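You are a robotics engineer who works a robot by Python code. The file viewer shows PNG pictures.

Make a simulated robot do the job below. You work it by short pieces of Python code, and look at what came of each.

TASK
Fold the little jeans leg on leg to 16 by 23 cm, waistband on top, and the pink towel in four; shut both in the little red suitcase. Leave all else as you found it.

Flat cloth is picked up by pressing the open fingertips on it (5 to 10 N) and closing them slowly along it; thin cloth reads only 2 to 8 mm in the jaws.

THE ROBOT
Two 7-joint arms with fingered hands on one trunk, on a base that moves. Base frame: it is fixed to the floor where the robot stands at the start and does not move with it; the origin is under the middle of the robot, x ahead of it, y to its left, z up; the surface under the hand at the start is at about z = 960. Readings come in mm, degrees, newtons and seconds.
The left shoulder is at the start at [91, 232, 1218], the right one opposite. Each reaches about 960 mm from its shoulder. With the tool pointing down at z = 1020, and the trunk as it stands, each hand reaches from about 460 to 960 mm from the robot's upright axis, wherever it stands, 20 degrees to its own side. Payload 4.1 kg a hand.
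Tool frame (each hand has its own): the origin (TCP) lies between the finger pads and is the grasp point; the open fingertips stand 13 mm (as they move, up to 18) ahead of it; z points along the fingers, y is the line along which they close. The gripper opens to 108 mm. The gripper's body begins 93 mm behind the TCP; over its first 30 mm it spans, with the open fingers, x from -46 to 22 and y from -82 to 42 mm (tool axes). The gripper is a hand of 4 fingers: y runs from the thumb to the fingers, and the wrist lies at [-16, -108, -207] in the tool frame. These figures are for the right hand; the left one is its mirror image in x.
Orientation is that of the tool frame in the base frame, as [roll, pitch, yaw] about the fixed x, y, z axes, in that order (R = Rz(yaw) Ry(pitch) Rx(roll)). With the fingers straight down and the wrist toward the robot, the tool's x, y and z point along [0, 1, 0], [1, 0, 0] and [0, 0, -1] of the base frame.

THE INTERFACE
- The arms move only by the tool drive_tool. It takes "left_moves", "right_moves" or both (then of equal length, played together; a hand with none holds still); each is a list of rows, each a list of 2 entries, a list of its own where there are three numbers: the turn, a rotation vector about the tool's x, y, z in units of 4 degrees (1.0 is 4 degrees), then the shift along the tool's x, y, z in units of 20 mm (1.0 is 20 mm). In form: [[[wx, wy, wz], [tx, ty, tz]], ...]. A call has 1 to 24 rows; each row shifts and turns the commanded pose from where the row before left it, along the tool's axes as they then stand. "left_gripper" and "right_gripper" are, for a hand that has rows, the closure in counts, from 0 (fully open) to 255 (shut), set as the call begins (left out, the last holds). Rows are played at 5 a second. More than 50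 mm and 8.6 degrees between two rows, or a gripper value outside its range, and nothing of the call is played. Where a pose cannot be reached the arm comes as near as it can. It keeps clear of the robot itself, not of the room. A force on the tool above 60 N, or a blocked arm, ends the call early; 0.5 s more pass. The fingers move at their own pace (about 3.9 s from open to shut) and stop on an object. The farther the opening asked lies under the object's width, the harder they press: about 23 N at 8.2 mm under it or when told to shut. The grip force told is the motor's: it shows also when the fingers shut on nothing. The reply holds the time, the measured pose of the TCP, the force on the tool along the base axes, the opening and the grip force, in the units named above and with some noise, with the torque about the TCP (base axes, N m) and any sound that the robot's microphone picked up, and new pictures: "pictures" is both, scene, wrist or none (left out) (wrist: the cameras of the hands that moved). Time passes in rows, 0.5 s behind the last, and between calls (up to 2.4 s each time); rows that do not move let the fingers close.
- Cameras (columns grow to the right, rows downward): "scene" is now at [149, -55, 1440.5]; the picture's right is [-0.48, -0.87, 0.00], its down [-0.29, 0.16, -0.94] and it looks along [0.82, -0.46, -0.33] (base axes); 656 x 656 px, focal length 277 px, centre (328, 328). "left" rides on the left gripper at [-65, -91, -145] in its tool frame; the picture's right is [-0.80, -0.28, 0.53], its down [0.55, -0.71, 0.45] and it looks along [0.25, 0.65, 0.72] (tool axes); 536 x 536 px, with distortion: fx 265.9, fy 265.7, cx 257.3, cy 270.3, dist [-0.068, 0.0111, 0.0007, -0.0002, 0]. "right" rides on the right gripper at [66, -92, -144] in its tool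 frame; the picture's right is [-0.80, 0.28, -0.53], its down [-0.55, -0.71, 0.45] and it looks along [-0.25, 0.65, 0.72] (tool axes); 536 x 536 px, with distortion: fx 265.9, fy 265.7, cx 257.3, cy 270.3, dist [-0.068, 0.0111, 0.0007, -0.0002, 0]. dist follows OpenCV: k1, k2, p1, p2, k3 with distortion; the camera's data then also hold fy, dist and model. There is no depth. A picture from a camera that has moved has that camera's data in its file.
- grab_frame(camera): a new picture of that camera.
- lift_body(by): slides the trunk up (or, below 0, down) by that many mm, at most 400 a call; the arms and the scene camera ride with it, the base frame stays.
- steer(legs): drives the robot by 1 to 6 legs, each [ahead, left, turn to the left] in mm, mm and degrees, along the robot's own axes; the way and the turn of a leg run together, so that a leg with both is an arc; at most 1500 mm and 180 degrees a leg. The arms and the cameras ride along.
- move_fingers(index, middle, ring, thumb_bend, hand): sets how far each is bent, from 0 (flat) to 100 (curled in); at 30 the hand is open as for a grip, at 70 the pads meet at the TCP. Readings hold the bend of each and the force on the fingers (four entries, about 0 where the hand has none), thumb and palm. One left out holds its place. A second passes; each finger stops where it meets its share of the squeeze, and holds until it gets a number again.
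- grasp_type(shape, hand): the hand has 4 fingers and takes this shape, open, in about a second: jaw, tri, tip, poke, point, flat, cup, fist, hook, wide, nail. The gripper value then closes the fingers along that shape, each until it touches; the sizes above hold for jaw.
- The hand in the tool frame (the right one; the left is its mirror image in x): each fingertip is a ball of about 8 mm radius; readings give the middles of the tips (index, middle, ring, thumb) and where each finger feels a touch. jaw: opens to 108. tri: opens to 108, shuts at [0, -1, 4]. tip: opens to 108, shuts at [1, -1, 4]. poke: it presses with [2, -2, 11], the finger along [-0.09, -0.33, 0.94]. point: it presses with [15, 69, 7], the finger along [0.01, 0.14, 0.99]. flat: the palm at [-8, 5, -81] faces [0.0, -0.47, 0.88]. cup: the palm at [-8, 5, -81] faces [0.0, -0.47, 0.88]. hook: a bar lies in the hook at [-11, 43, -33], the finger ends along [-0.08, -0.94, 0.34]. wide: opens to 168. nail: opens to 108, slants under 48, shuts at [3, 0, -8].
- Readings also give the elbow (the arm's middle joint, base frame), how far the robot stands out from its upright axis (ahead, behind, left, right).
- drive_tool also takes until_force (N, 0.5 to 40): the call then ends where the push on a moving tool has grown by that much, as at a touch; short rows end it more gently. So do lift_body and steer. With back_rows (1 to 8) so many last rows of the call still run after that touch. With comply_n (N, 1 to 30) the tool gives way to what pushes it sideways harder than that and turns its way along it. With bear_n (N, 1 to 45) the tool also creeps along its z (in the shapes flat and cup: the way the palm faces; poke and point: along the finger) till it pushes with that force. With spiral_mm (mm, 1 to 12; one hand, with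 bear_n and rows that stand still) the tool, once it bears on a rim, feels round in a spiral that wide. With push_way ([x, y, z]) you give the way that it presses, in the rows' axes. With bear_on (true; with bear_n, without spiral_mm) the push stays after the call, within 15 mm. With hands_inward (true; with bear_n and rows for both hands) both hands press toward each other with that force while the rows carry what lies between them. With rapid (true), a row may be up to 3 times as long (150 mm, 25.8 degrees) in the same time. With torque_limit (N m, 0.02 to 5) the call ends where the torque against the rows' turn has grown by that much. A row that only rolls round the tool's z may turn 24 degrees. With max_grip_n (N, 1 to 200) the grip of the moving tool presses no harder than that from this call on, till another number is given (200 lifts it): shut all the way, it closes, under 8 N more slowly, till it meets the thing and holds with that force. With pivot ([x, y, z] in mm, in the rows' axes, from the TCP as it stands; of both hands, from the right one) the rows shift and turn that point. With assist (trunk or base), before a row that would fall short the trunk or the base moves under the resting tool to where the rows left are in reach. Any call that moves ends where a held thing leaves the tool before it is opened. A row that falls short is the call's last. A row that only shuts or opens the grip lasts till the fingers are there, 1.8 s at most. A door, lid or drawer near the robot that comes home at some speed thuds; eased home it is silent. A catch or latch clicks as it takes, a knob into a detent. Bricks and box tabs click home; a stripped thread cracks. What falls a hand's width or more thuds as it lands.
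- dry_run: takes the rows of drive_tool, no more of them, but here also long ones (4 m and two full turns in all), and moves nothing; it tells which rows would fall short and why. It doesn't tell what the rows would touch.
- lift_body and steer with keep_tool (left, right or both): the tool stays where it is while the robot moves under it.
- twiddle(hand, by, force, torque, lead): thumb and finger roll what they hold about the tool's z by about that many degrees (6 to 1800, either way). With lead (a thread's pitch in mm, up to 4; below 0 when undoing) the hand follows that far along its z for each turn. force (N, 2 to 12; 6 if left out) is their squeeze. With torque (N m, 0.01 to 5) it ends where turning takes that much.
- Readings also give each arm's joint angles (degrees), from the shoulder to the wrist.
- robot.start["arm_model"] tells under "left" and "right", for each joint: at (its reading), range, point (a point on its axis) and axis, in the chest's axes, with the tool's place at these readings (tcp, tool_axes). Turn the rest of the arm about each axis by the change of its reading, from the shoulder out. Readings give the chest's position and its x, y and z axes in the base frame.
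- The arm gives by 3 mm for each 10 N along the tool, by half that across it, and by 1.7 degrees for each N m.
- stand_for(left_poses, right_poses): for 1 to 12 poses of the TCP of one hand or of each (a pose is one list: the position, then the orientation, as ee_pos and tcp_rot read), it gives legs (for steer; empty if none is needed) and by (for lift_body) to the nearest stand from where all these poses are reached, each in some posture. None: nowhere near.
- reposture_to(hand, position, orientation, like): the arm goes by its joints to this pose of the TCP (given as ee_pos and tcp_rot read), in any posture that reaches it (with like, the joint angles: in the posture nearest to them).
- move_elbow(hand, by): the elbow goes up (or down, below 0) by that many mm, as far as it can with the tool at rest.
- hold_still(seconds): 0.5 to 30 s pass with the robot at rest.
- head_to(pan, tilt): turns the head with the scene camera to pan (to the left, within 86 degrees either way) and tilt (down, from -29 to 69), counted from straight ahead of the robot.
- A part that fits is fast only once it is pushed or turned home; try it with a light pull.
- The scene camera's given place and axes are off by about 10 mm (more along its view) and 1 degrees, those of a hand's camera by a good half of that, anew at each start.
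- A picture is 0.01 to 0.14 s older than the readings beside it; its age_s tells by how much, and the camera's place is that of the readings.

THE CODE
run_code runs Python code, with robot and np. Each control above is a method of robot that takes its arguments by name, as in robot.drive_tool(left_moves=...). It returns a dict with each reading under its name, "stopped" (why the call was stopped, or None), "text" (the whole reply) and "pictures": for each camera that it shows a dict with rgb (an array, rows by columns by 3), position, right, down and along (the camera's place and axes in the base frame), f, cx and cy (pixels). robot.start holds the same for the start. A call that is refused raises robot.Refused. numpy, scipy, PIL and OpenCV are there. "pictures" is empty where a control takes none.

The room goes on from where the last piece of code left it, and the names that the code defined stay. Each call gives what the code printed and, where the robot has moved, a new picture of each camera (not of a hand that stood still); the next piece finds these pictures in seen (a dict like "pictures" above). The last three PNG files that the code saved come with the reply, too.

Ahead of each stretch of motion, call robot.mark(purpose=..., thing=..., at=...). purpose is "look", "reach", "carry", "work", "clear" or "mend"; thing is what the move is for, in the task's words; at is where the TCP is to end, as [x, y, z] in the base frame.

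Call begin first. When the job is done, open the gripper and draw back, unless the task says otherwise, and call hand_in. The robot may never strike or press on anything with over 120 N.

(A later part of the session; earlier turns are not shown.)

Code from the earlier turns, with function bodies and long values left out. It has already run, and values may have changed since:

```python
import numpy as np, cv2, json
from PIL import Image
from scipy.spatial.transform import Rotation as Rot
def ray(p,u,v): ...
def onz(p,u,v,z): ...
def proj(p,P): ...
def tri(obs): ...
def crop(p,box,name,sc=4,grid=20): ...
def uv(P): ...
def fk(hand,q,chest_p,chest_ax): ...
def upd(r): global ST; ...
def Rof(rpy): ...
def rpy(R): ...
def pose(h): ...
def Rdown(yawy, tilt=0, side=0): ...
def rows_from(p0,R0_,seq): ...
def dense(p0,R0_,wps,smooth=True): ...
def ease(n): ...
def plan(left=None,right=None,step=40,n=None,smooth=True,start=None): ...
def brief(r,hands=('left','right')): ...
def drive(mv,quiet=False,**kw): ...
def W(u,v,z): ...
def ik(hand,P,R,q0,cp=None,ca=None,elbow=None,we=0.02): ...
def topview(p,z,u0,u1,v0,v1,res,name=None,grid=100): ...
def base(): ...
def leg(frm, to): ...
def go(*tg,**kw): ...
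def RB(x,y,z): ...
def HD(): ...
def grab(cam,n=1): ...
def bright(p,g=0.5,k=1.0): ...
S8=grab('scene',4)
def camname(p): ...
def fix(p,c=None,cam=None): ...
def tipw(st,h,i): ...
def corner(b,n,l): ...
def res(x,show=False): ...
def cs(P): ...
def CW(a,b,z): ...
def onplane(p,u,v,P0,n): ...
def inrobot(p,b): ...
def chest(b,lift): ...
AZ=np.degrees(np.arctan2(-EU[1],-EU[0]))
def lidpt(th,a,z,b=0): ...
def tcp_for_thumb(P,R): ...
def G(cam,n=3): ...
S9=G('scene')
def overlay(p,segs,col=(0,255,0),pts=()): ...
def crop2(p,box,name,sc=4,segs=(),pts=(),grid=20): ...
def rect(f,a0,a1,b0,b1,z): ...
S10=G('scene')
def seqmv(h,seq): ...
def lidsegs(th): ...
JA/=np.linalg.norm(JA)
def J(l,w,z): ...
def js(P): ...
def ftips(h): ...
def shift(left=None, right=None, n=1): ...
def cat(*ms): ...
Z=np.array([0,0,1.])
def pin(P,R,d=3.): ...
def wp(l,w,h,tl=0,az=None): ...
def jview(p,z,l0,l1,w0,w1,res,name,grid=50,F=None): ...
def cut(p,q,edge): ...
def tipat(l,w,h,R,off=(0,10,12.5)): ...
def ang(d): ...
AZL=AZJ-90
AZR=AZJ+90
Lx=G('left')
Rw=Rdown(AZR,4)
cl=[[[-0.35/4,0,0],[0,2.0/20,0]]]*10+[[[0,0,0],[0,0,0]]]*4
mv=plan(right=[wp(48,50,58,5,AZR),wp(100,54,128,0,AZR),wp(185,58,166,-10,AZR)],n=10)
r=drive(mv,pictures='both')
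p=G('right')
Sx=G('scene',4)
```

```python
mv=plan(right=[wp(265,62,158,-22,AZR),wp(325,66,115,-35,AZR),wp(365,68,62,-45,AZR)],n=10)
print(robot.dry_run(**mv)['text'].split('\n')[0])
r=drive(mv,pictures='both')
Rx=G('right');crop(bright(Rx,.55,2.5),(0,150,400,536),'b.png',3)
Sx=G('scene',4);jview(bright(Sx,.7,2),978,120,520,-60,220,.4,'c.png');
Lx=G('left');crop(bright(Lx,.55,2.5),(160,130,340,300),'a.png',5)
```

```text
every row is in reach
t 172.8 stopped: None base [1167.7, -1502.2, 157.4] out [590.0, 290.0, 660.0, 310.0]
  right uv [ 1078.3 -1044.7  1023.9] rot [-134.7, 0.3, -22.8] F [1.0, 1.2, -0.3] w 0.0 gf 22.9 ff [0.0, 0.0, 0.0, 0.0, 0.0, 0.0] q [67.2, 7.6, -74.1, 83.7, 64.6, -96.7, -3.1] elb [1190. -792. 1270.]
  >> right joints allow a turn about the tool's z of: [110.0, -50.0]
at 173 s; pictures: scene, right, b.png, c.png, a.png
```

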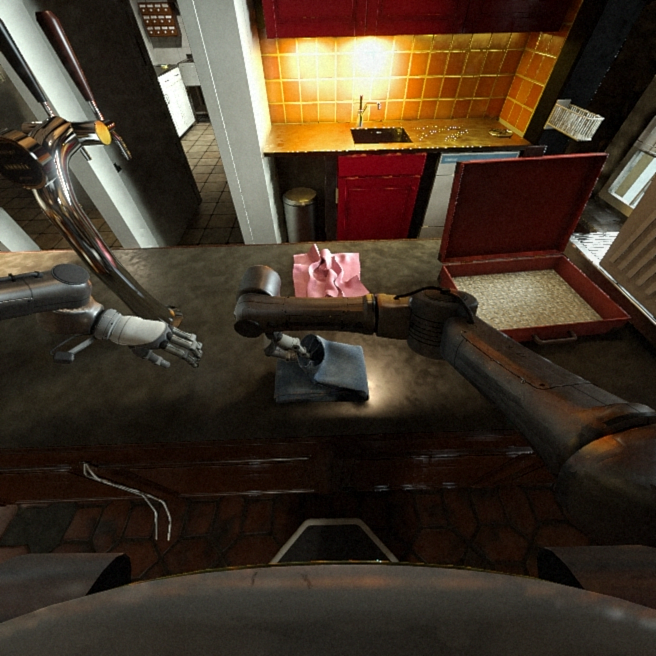

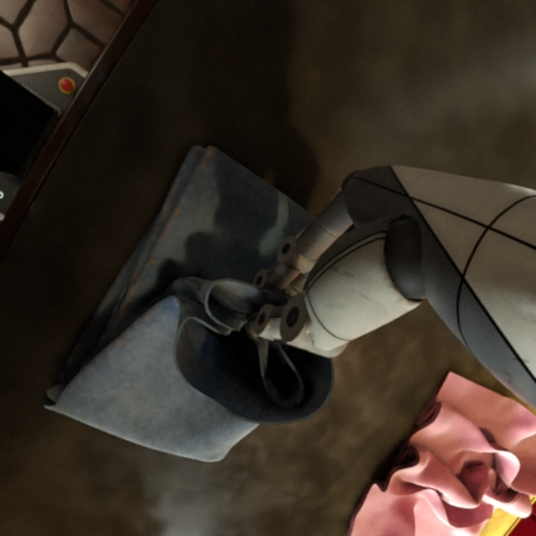

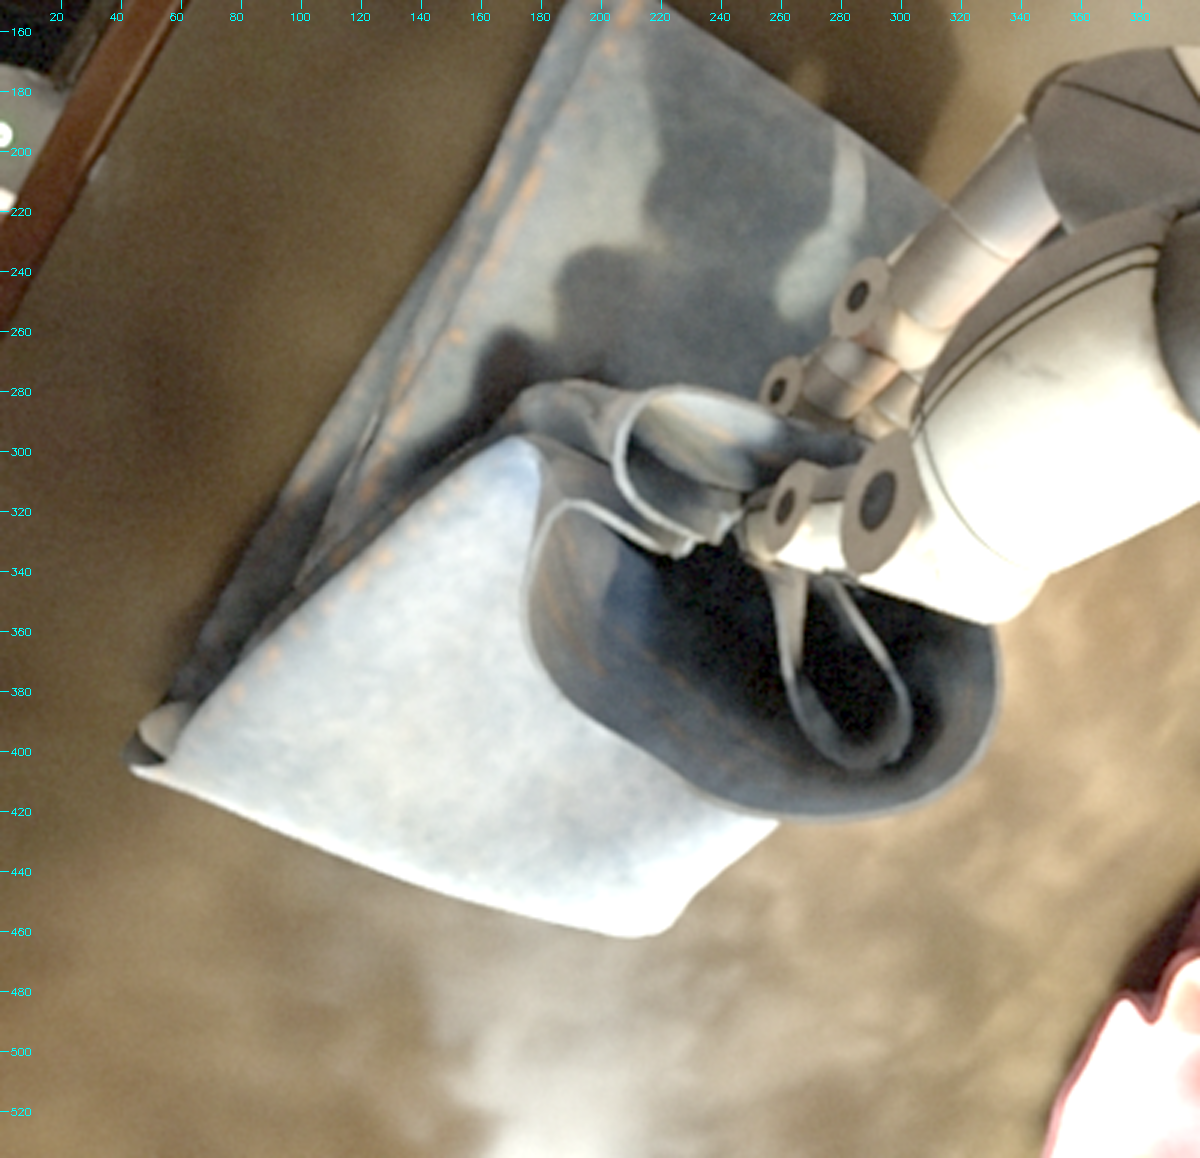

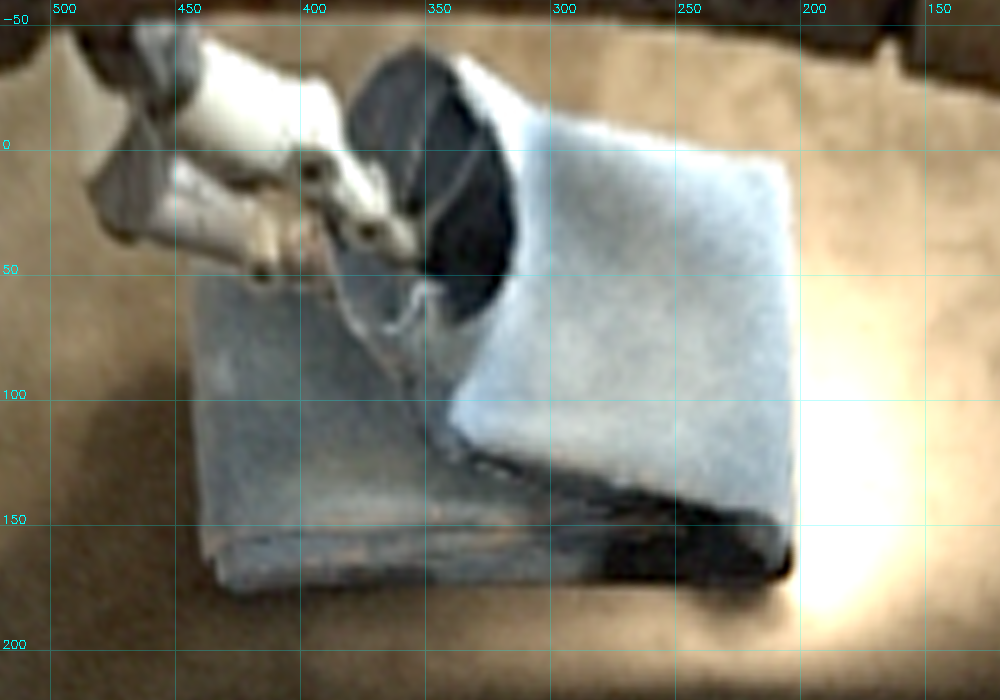

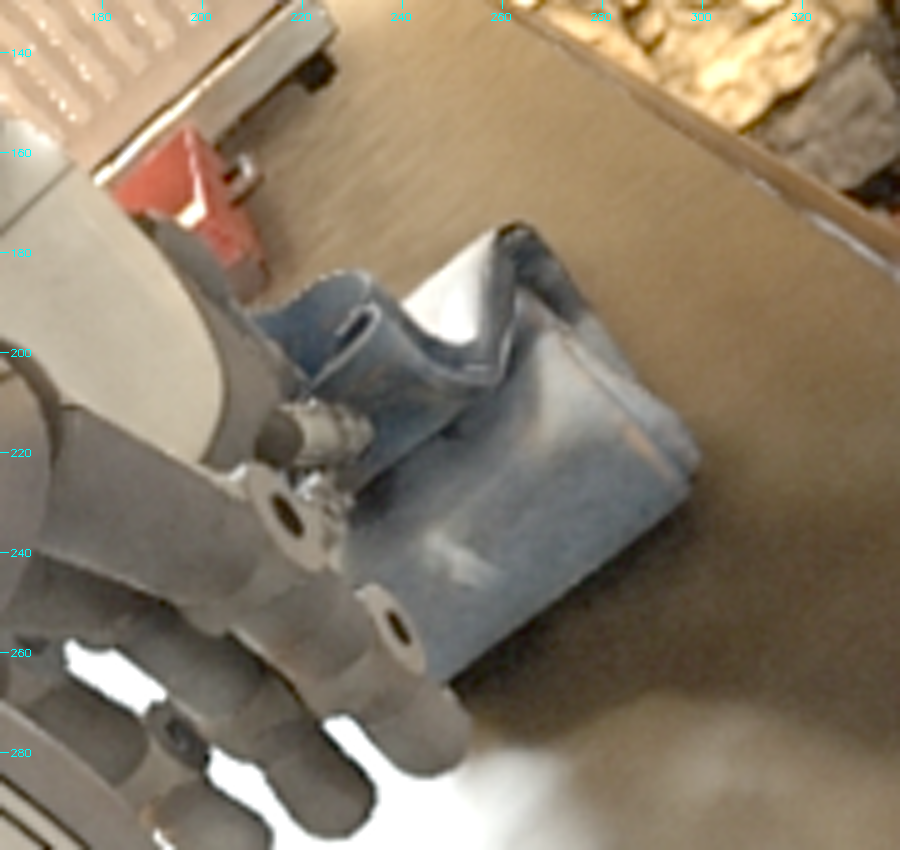

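```python
mv=plan(right=[wp(380,73,54,-47,AZR),wp(396,77,46,-48,AZR)],n=4)
print(robot.dry_run(**mv)['text'].split('\n')[0])
r=drive(mv)
Sx=G('scene',4);a=jview(bright(Sx,.7,2),980,120,520,-60,220,.5,None)
robot.mark(purpose="clear",thing="the waistband of the little jeans",at=list(J(440,77,1070)))
mv=cat(shift(None,Z*8,4),shift(None,JA*38+Z*12,3),shift(None,JA*8+Z*45,3));print(robot.dry_run(**mv)['text'].split('\n')[0])
r=drive(mv,right_gripper=190,pictures='both')
Rx=G('right');crop(bright(Rx,.55,2.5),(0,150,400,536),'b.png',3)
Sx=G('scene',4);b=jview(bright(Sx,.7,2),980,120,520,-60,220,.5,None);Image.fromarray(np.vstack([a,b])).save('c.png')
Lx=G('left');crop(bright(Lx,.55,2.5),(160,130,340,300),'a.png',5)
```

```text
every row is in reach
t 174.5 stopped: None base [1167.7, -1502.2, 157.4] out [590.0, 290.0, 660.0, 310.0]
  right uv [ 1086.7 -1077.5  1008.1] rot [-131.9, -0.1, -23.4] F [0.9, 0.7, -1.0] w 0.0 gf 23.5 ff [0.0, 0.0, 0.0, 0.0, 0.1, 0.0] q [68.3, 0.7, -76.1, 74.9, 64.5, -96.6, -3.2] elb [1199. -839. 1267.]
  >> right joints allow a turn about the tool's z of: [100.0, -40.0]
every row is in reach
t 177.2 stopped: None base [1167.7, -1502.2, 157.4] out [580.0, 290.0, 670.0, 320.0]
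  right uv [ 1085.2 -1123.6  1072.7] rot [-131.9, 0.0, -23.3] F [1.1, 0.1, -1.9] w 28.4 gf 0.1 ff [0.0, 0.0, 0.0, 0.0, 0.1, 0.0] q [87.1, -1.2, -86.2, 71.8, 85.9, -87.3, 0.7] elb [1178. -884. 1375.]
  >> right joints allow a turn about the tool's z of: [80.0, -30.0]
at 177 s; pictures: scene, right, b.png, c.png, a.png
```

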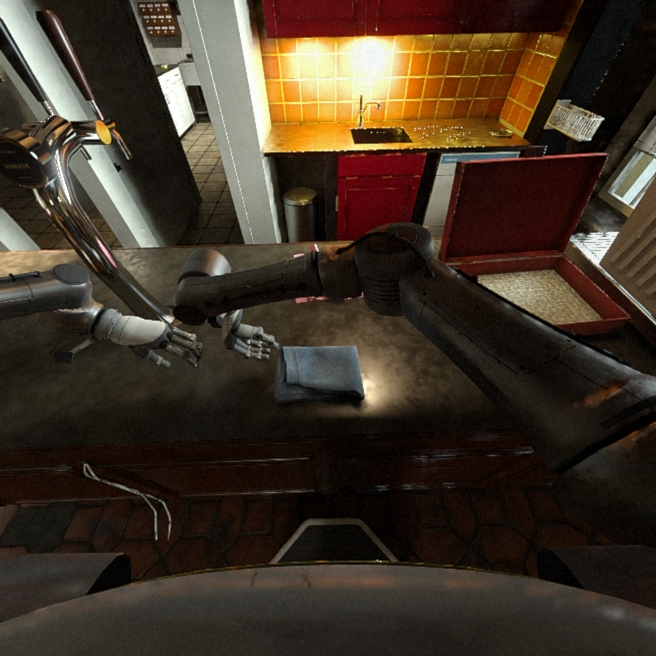

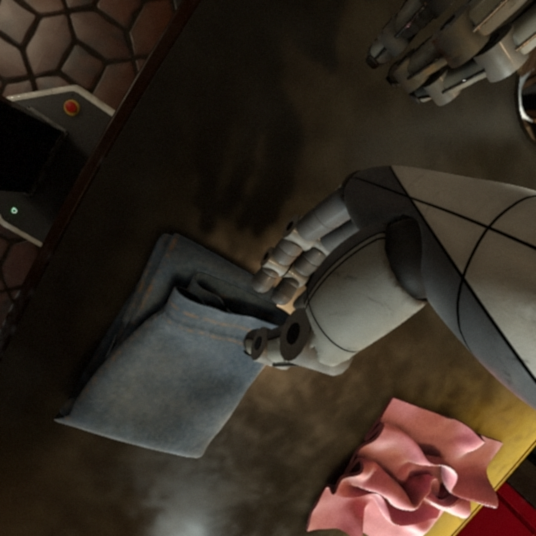

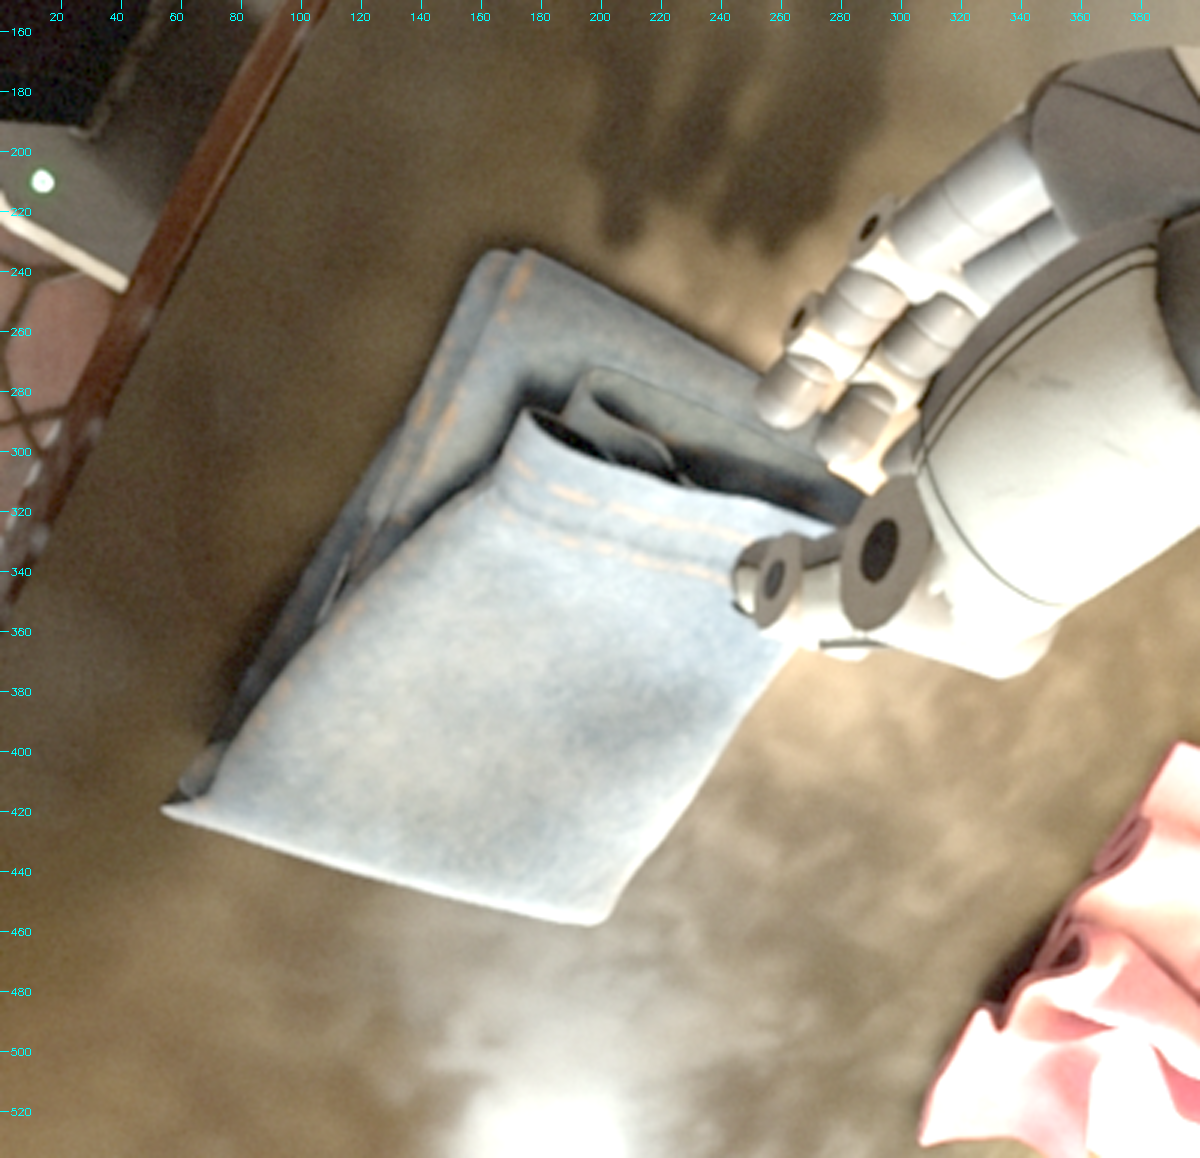

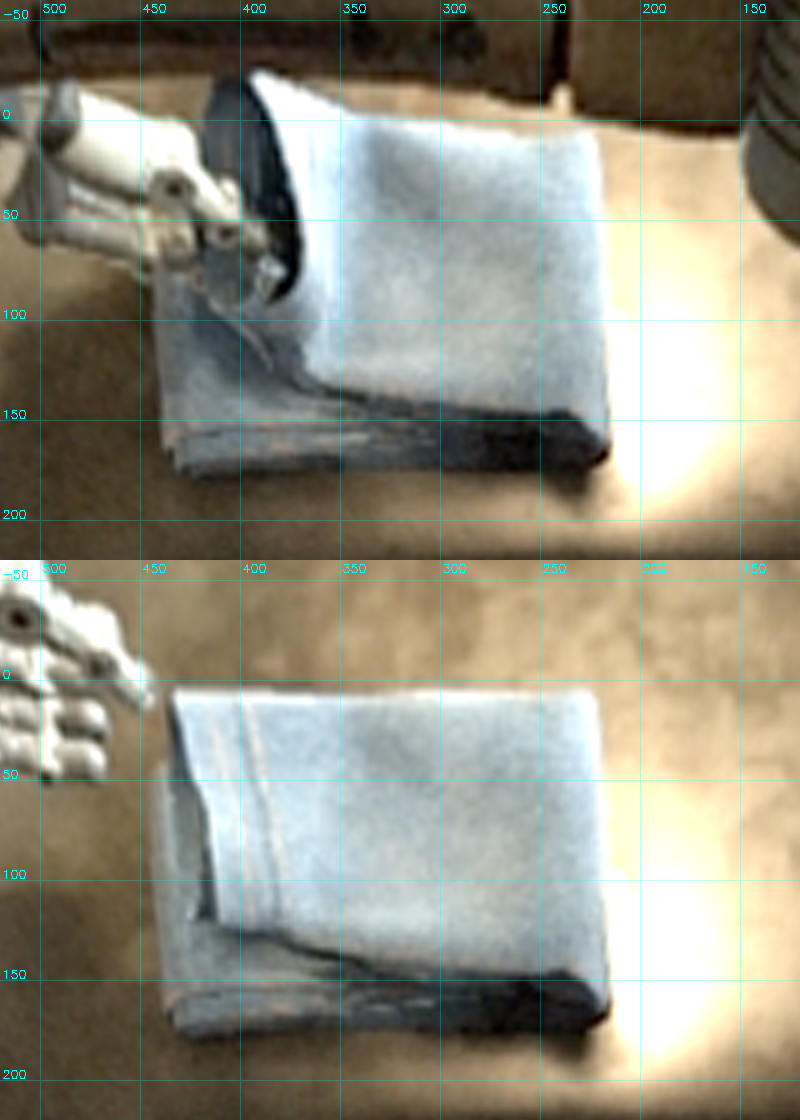

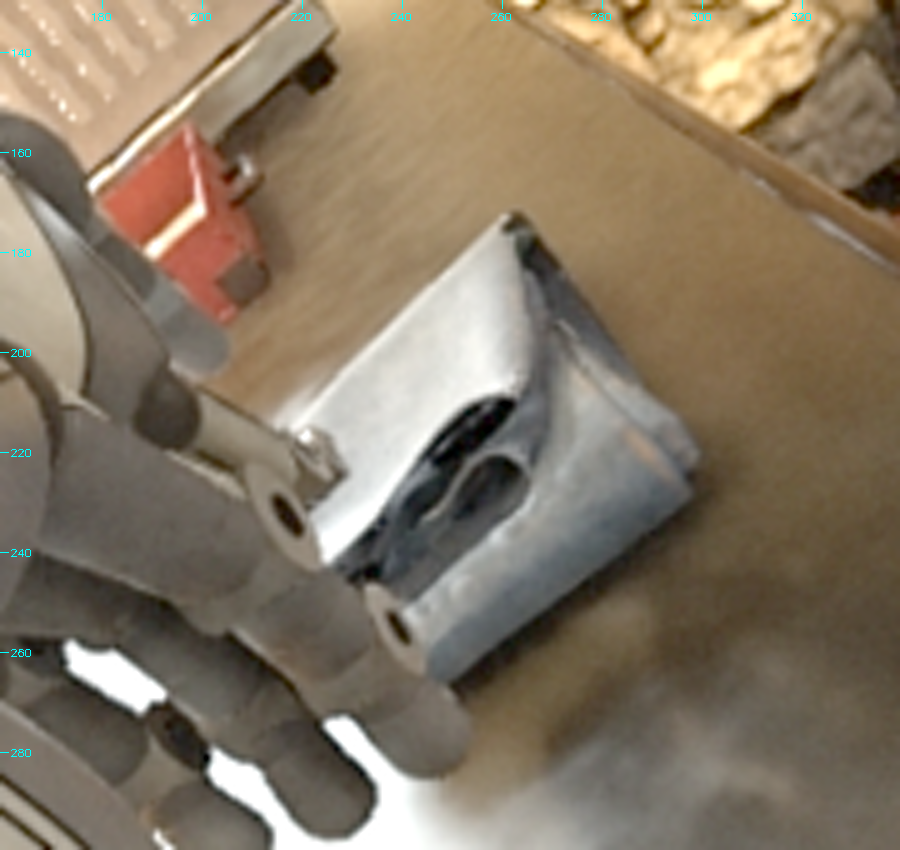

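```python
for n,o in {'plate corner':[(S9,452,348),(S10,547,424),(fix(S8),476,286)],'body foot':[(S9,452,339),(S10,551,410),(fix(S8),474,279)],'panel top back':[(S9,557,74),],'panel knee':[(S9,408,100),(S10,503,121)]}.items():
    if len(o)>1:
        X,e=tri(o);print(n,uv(X),np.array(e))
for n,o in {'NR':[(Sx,364,396),(Rx,55,418)],'FR':[(Sx,357,346),(Rx,200,456)],'NL':[(Sx,275,398),(Rx,172,233)],'band':[(Sx,286,383),(Rx,175,286)]}.items():
    X,e=tri(o);print(n,js(X),np.array(e))
AZCL=AZ-90;AZCR=AZ+90
for b,lift in [((1585,-600,183),220),((1585,-560,183),220),((1585,-580,183),150)]:
    cp,ca=chest(b,lift);print(b,lift)
    for h,bb,az,q0 in(('left',-150,AZCL,[61,76,-92,105,128,-37,-80]),('right',10,AZCR,[21,41,-16,98,83,-85,-62])):
        for z in(1110,985):
            q,e,pts=ik(h,CW(45,bb,z),Rdown(az,5),q0,cp,ca);print('  ',h,z,q.round(),round(e,1),'elb',uv(pts[3]).round(),'wr',uv(pts[5]).round())
```

```text
plate corner [1163.48  -91.84 1040.03] [2.87 3.02 1.08]
body foot [1131.23  -67.77 1041.88] [3.36 5.7  5.32]
panel knee [ 661.22  -92.45 1595.23] [20.77 20.77]
NR [212.42 161.8  984.4 ] [2.64 2.64]
FR [216.95  -8.46 962.02] [2.84 2.84]
NL [437.89 159.77 968.6 ] [0.16 0.16]
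band [406.51 132.64 999.98] [2.36 2.36]
(1585, -600, 183) 220
   left 1110 [ 90.  20. -93.  70. 126. -36. -41.] 0.0 elb [1126. -849. 1434.] wr [ 906. -619. 1307.]
   left 985 [ 78.  12. -91.  56. 123. -36. -52.] 0.0 elb [1138. -818. 1336.] wr [ 906. -619. 1182.]
   right 1110 [ 44.  42. -15.  77.  90. -96. -64.] 0.0 elb [1216. -170. 1242.] wr [ 880. -208. 1307.]
   right 985 [ 40.  36. -19.  64.  85. -89. -78.] 0.0 elb [1223. -198. 1205.] wr [ 880. -208. 1182.]
(1585, -560, 183) 220
   left 1110 [ 90.  26. -93.  74. 127. -36. -43.] 0.0 elb [1128. -844. 1438.] wr [ 906. -619. 1307.]
   left 985 [ 78.  17. -92.  61. 124. -35. -53.] 0.0 elb [1137. -816. 1342.] wr [ 906. -619. 1182.]
   right 1110 [ 44.  39. -16.  80.  88. -95. -60.] 0.0 elb [1211. -145. 1234.] wr [ 880. -208. 1307.]
   right 985 [ 40.  33. -20.  68.  83. -87. -74.] 0.0 elb [1222. -172. 1196.] wr [ 880. -208. 1182.]
(1585, -580, 183) 150
   left 1110 [ 96.  26. -91.  76. 128. -39. -39.] 0.0 elb [1130. -856. 1411.] wr [ 906. -619. 1307.]
   left 985 [ 85.  20. -93.  68. 125. -34. -46.] 0.0 elb [1128. -837. 1326.] wr [ 906. -619. 1182.]
   right 1110 [ 48.  43. -14.  82.  93. -99. -56.] 0.0 elb [1201. -149. 1198.] wr [ 880. -208. 1307.]
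   right 985 [ 41.  38. -17.  75.  87. -92. -68.] 0.0 elb [1220. -167. 1149.] wr [ 880. -208. 1182.]
at 177 s; pictures: none, as the robot has not moved
```

```python
Rpl=Rdown(AZL,7);Rpr=Rdown(AZR,6)
robot.mark(purpose="reach",thing="the folded little jeans",at=list(J(429,90,980)))
mv=plan(left=[(J(500,98,1050),Rdown(AZL,10)),(J(431,90,1025),Rpl),(J(429,90,990),Rpl)],right=[(J(300,85,1075),Rdown(AZR,-12)),(J(226,90,1030),Rpr),(J(223,90,990),Rpr)],step=36)
print(len(mv['left_moves']),robot.dry_run(**mv)['text'].split('\n')[0])
r=drive(mv,left_gripper=122,right_gripper=122)
r=drive(shift(Z*0,Z*0,7),bear_n=8,pictures='both');print(r.get('left_touch'),r.get('right_touch'))
for h,n,bx in(('left','a.png',(130,180,400,450)),('right','b.png',(120,170,390,440))):
    p=G(h);crop(bright(p,.55,2.5),bx,n,4);print(h,[js(t).round() for t in ftips(h)])
```

```text
12 every row is in reach
t 180.7 stopped: None base [1167.7, -1502.2, 157.4] out [580.0, 290.0, 560.0, 550.0]
  left uv [ 1099.5 -1108.3   990.3] rot [173.0, 0.1, 156.7] F [0.4, 0.1, 2.3] w 56.4 gf 0.0 ff [0.0, 0.1, 0.0, 0.1, 0.1, 0.0] q [76.1, 57.8, -106.0, 112.4, 118.2, -16.3, -54.3] elb [ 1213. -1454.  1418.]
  right uv [1106.1 -901.6  989.8] rot [173.8, 0.0, -22.7] F [0.7, -0.8, 1.2] w 56.7 gf 0.0 ff [0.0, 0.0, 0.1, 0.1, 0.1, 0.0] q [51.0, 51.8, -74.4, 114.0, 81.3, -38.0, -27.2] elb [1286. -500. 1286.]
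  >> left joints allow a turn about the tool's z of: [220.0, -50.0]
  >> right joints allow a turn about the tool's z of: [140.0, -230.0]
t 182.6 stopped: None base [1167.7, -1502.2, 157.4] out [580.0, 290.0, 560.0, 550.0]
  left uv [ 1100.2 -1107.6   985.7] rot [172.8, 0.1, 156.8] F [0.4, -0.6, 6.1] w 56.2 gf 0.1 ff [0.0, 0.0, 0.1, 0.0, 0.1, 0.0] q [75.2, 57.5, -105.5, 111.8, 118.1, -16.3, -54.7] elb [ 1213. -1454.  1413.]
  right uv [1106.2 -902.9  982.8] rot [173.5, 0.1, -22.7] F [1.5, 0.0, 5.1] w 56.7 gf 0.0 ff [0.0, 0.0, 0.0, 0.0, 0.0, 0.0] q [50.4, 51.2, -74.5, 113.1, 81.2, -37.5, -28.0] elb [1287. -502. 1281.]
  >> left joints allow a turn about the tool's z of: [220.0, -50.0]
  >> right joints allow a turn about the tool's z of: [140.0, -230.0]
None None
left [array([392., 100., 987.]), array([392.,  82., 986.]), array([393.,  64., 990.]), array([464.,  88., 978.])]
right [array([260.,  99., 983.]), array([260.,  80., 983.]), array([260.,  63., 986.]), array([187.,  85., 976.])]
at 183 s; pictures: scene, right, left, a.png, b.png
```

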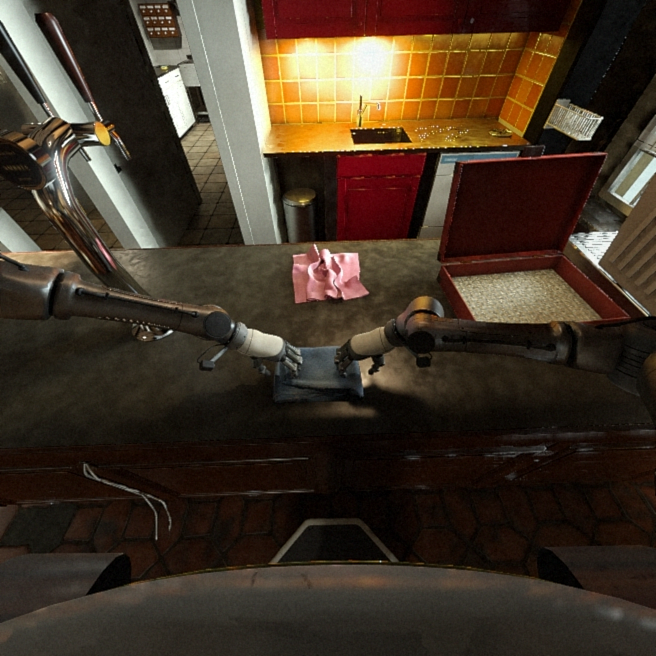

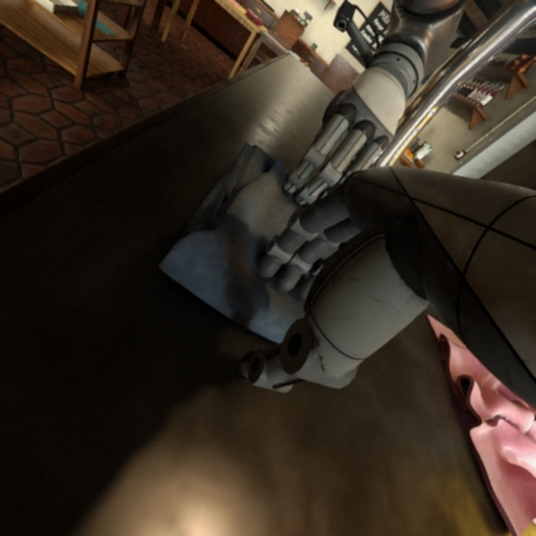

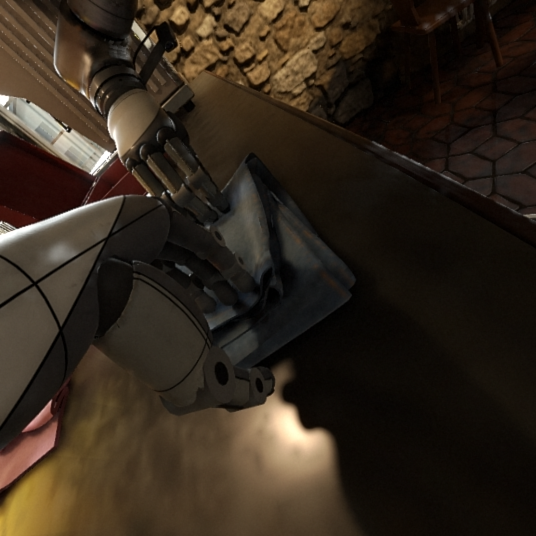

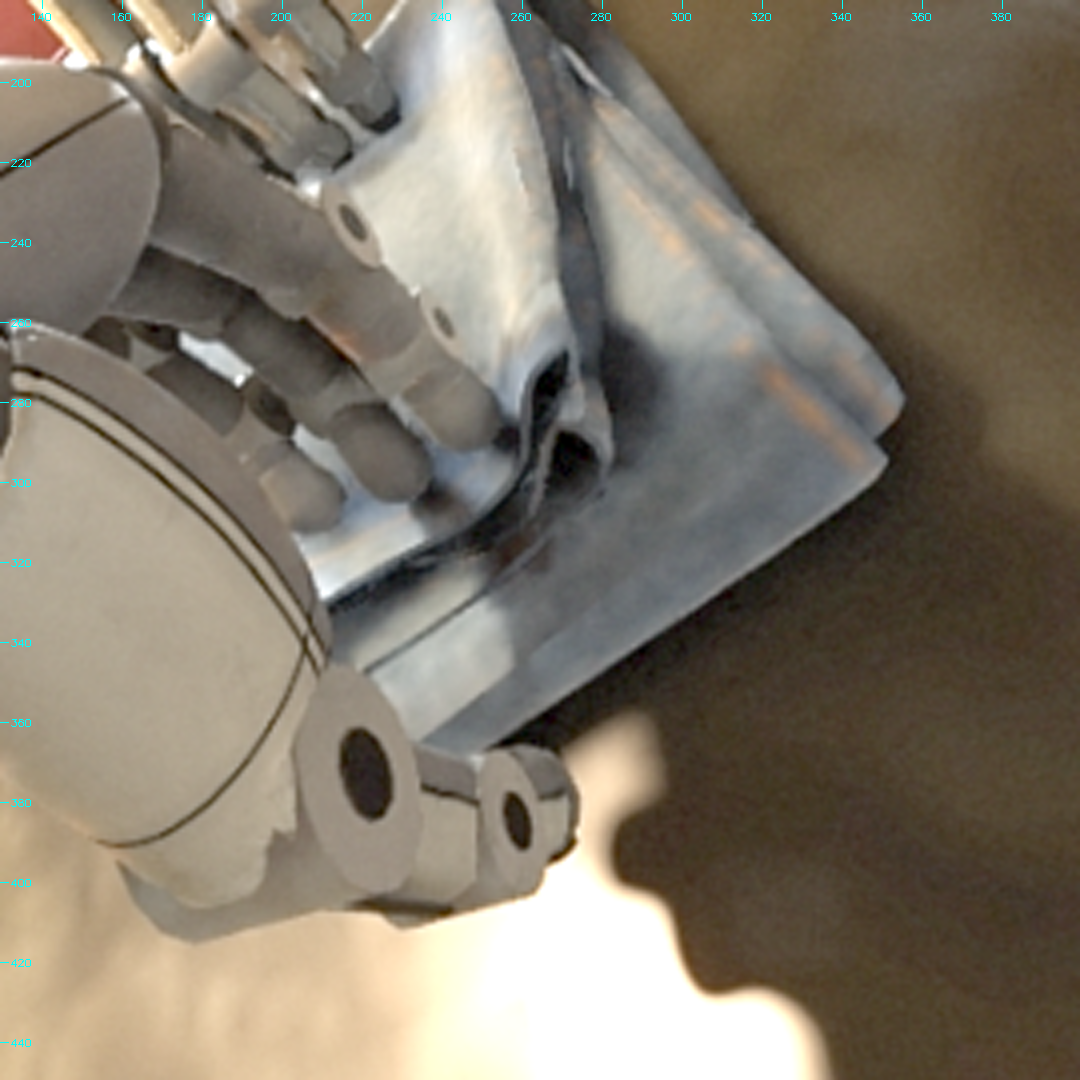

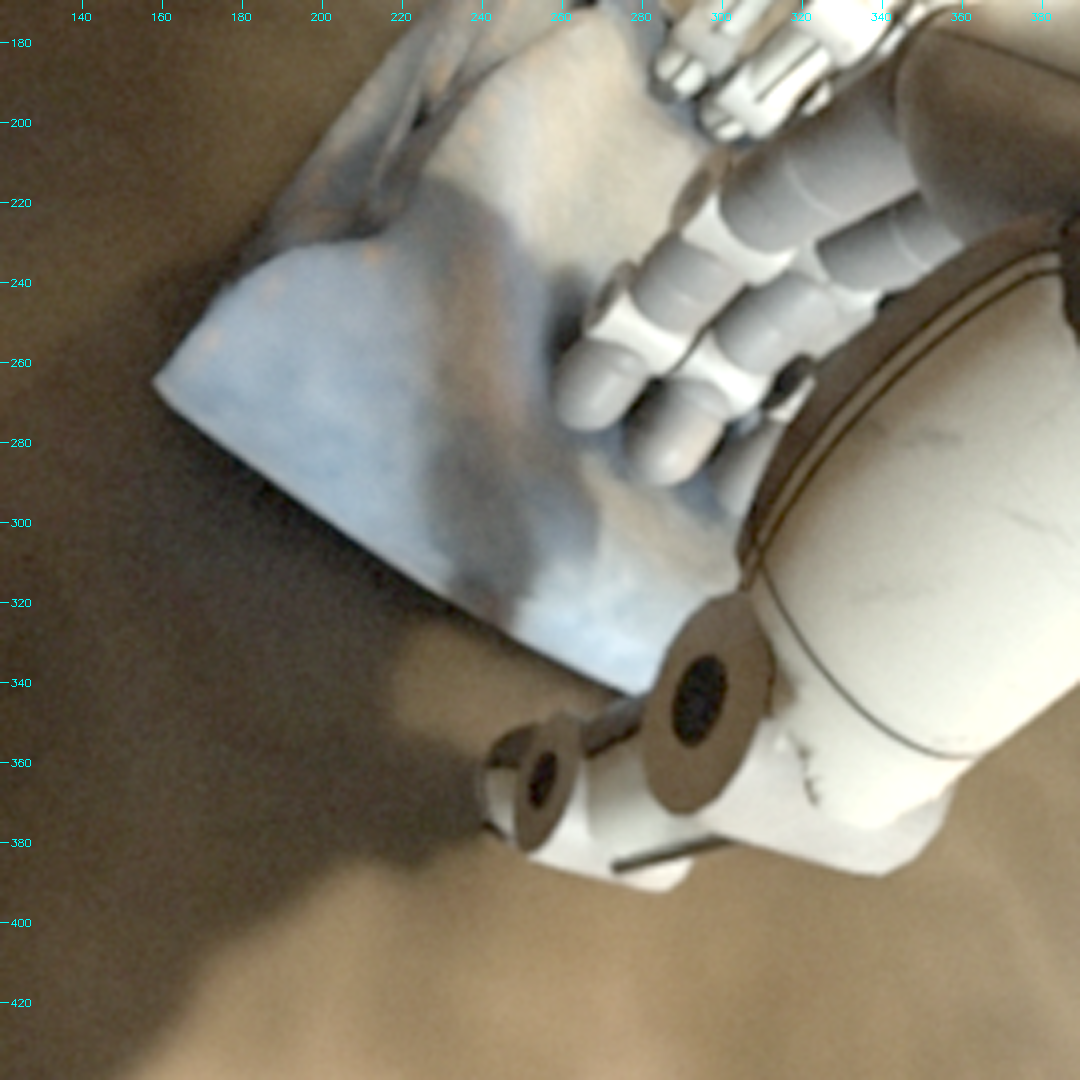

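```python
def tiltof(R): return np.degrees(np.arcsin(R[2,1]))
def pinchrows(h,y0,y1,t1,n,hold=0):
    p,R=pose(h);F=p+R@np.array([0,y0,12.5]);t0=tiltof(R);seq=[]
    for k in range(1,n+1):
        a=k/n;Q=R@Rot.from_euler('x',-(t1-t0)*a,degrees=True).as_matrix()
        seq.append((F-Q@np.array([0,y0+(y1-y0)*a,12.5]),Q))
    return rows_from(p,R,seq)+[[[0,0,0],[0,0,0]]]*hold
r=drive({'left_moves':pinchrows('left',36,36,13.5,3),'right_moves':pinchrows('right',36,36,11.5,3)},bear_n=8)
for h in('left','right'):print(h,[js(t).round() for t in ftips(h)])
r=drive({'left_moves':pinchrows('left',36,15,25,9,5),'right_moves':pinchrows('right',36,15,22,9,5)},bear_n=8,left_gripper=255,right_gripper=255,pictures='both')
for h,n,bx in(('left','a.png',(130,180,400,450)),('right','b.png',(120,170,390,440))):
    p=G(h);crop(bright(p,.55,2.5),bx,n,4);print(h,[js(t).round() for t in ftips(h)])
```

```text
t 183.9 stopped: None base [1167.7, -1502.2, 157.4] out [580.0, 290.0, 580.0, 550.0]
  left uv [ 1100.2 -1108.1   981.9] rot [166.5, 0.0, 156.8] F [-0.9, -0.4, 5.7] w 55.4 gf 0.1 ff [0.0, 0.0, 0.1, 0.0, 0.1, 0.0] q [63.7, 59.7, -91.6, 108.7, 124.8, -23.0, -66.4] elb [ 1241. -1481.  1367.]
  right uv [1106.7 -902.5  979.5] rot [168.8, 0.1, -22.8] F [0.5, 0.6, 7.5] w 57.0 gf 0.1 ff [0.0, 0.0, 0.0, 0.1, 2.9, 0.1] q [48.2, 51.9, -72.6, 111.8, 87.9, -34.4, -35.9] elb [1298. -496. 1275.]
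  >> left joints allow a turn about the tool's z of: [230.0, -60.0]
  >> right joints allow a turn about the tool's z of: [150.0, -240.0]
left [array([393., 101., 986.]), array([393.,  82., 986.]), array([393.,  65., 991.]), array([464.,  88., 971.])]
right [array([260.,  98., 982.]), array([260.,  80., 983.]), array([260.,  63., 987.]), array([187.,  85., 970.])]
t 187.3 stopped: None base [1167.7, -1502.2, 157.4] out [580.0, 290.0, 580.0, 560.0]
  left uv [ 1100.2 -1088.    986.8] rot [155.0, -0.2, 157.0] F [-0.1, 0.8, 9.6] w 9.2 gf 23.1 ff [0.0, 0.0, 0.1, 0.0, 0.0, 0.1] q [49.8, 58.1, -73.8, 103.2, 135.2, -31.4, -81.1] elb [ 1274. -1493.  1306.]
  right uv [1105.  -921.6  981.7] rot [157.9, 0.0, -22.8] F [-1.1, 2.0, 9.1] w 2.4 gf 22.8 ff [0.1, 0.1, 0.0, 0.0, 0.0, 0.0] q [42.5, 49.9, -65.1, 107.8, 103.2, -32.8, -53.1] elb [1315. -499. 1245.]
  >> left joints allow a turn about the tool's z of: [250.0, -70.0]
  >> right joints allow a turn about the tool's z of: [10.0, -250.0]
left [array([397., 101., 987.]), array([395.,  82., 987.]), array([402.,  62., 988.]), array([422.,  90., 979.])]
right [array([248., 100., 980.]), array([249.,  80., 980.]), array([246.,  62., 982.]), array([229.,  89., 974.])]
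at 188 s; pictures: scene, right, left, a.png, b.png
```

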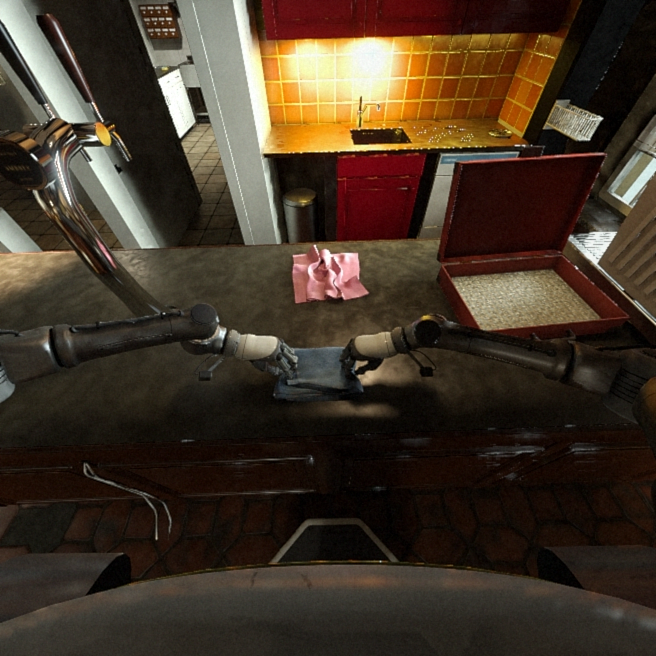

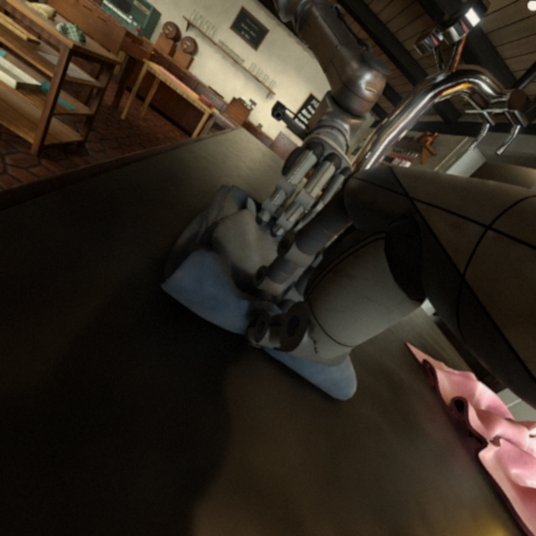

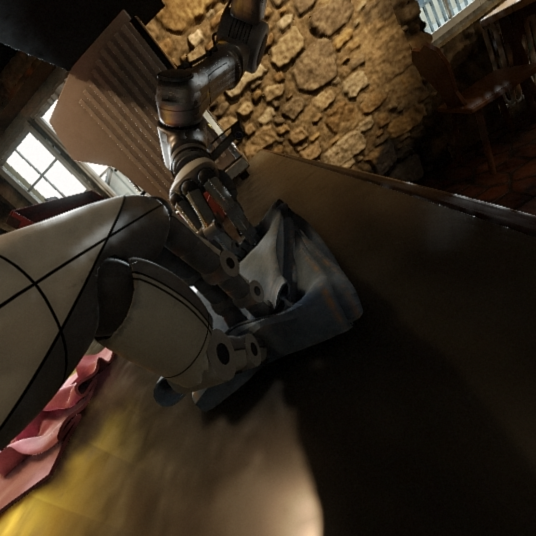

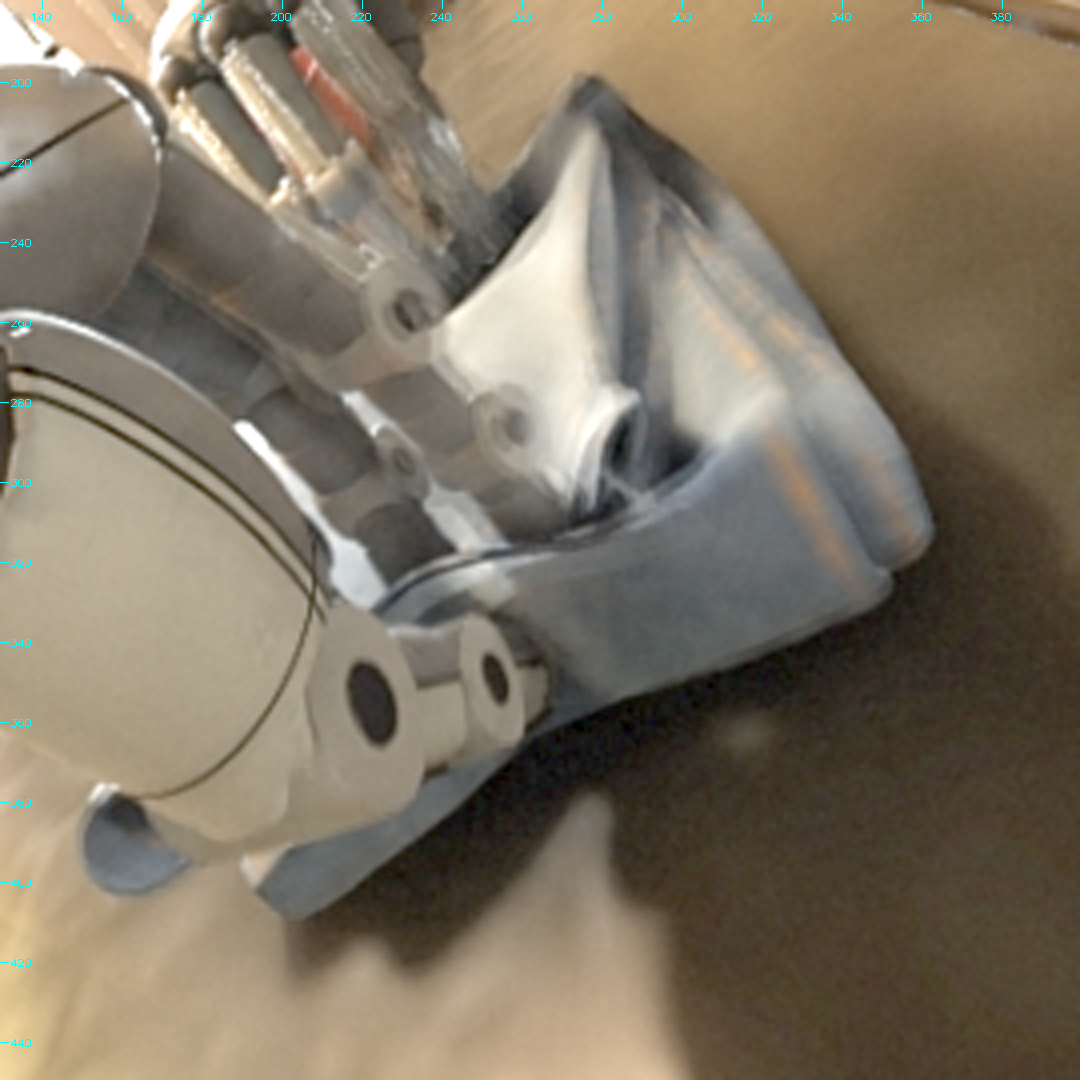

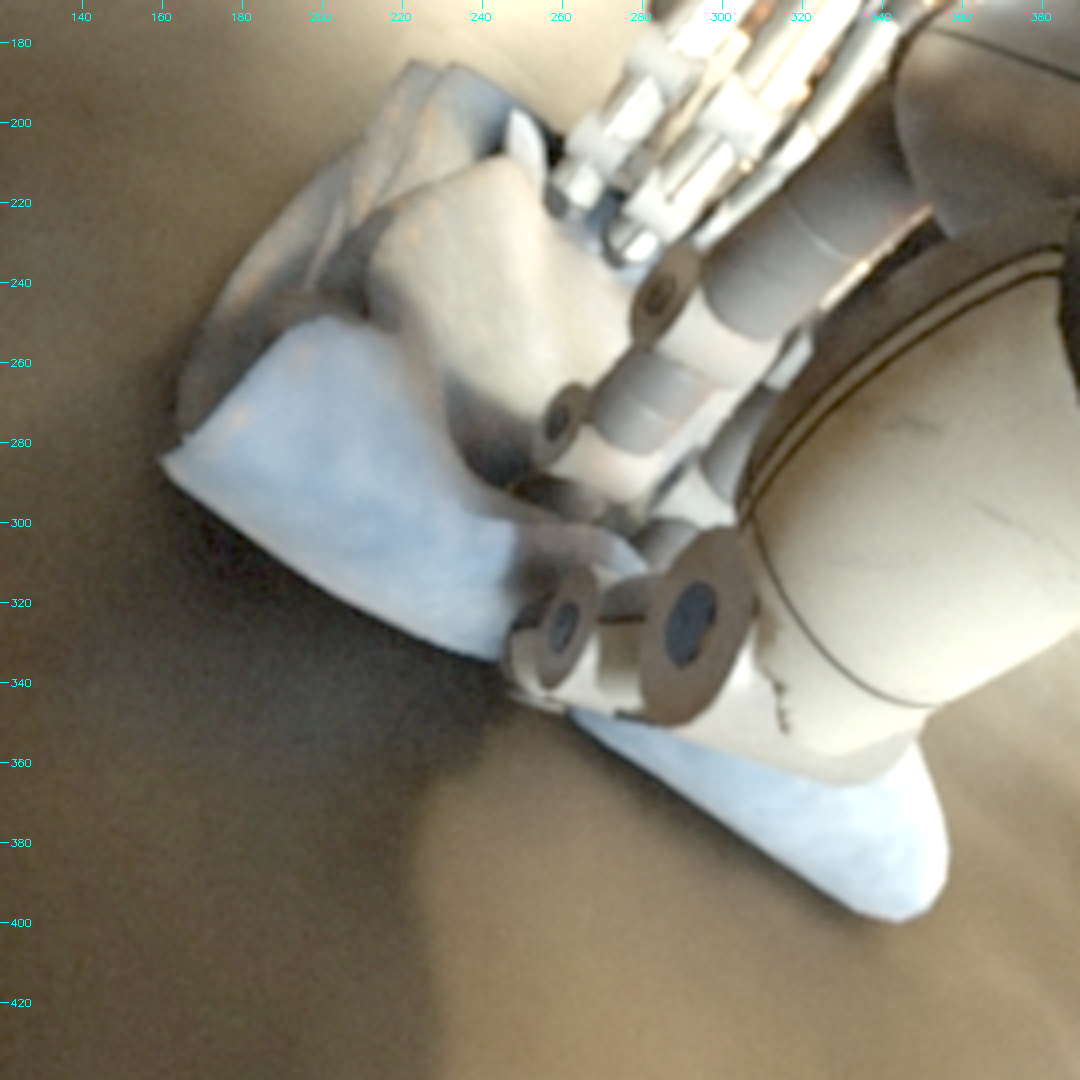

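```python
robot.mark(purpose="carry",thing="the folded little jeans into the suitcase",at=list(CW(45,-150,998)))
pl,_=pose('left');pr,_=pose('right')
mv=plan(left=[(pl+Z*40,Rdown(AZL,20)),(pl+Z*115,Rdown(AZL,14))],right=[(pr+Z*42,Rdown(AZR,18)),(pr+Z*118,Rdown(AZR,14))],n=9)
r=drive(mv,pictures='both')
for h,n,bx in(('left','a.png',(130,180,430,480)),('right','b.png',(100,170,400,470))):
    p=G(h);crop(bright(p,.55,2.5),bx,n,3)
Sx=G('scene',4);crop(bright(Sx,.7,2.4),(240,305,400,415),'c.png',6)
```

```text
t 190.8 stopped: None base [1167.7, -1502.2, 157.4] out [580.0, 290.0, 590.0, 570.0]
  left uv [ 1100.8 -1087.3  1097.1] rot [166.0, 0.7, 157.0] F [1.0, 1.7, -2.1] w 0.0 gf 22.7 ff [0.0, 0.0, 0.0, 0.1, 0.1, 0.1] q [76.3, 66.1, -92.3, 119.9, 123.4, -23.7, -51.8] elb [ 1244. -1491.  1446.]
  right uv [1105.3 -923.2 1095.8] rot [165.9, -0.1, -23.1] F [-1.2, -3.1, -2.7] w 0.0 gf 23.3 ff [0.1, 0.0, 0.1, 0.1, 0.0, 0.0] q [55.6, 57.1, -67.9, 122.0, 90.8, -36.8, -25.0] elb [1285. -483. 1330.]
  >> left joints allow a turn about the tool's z of: [180.0, -10.0]
  >> right joints allow a turn about the tool's z of: [120.0, -180.0]
at 191 s; pictures: scene, right, left, a.png, b.png, c.png
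```

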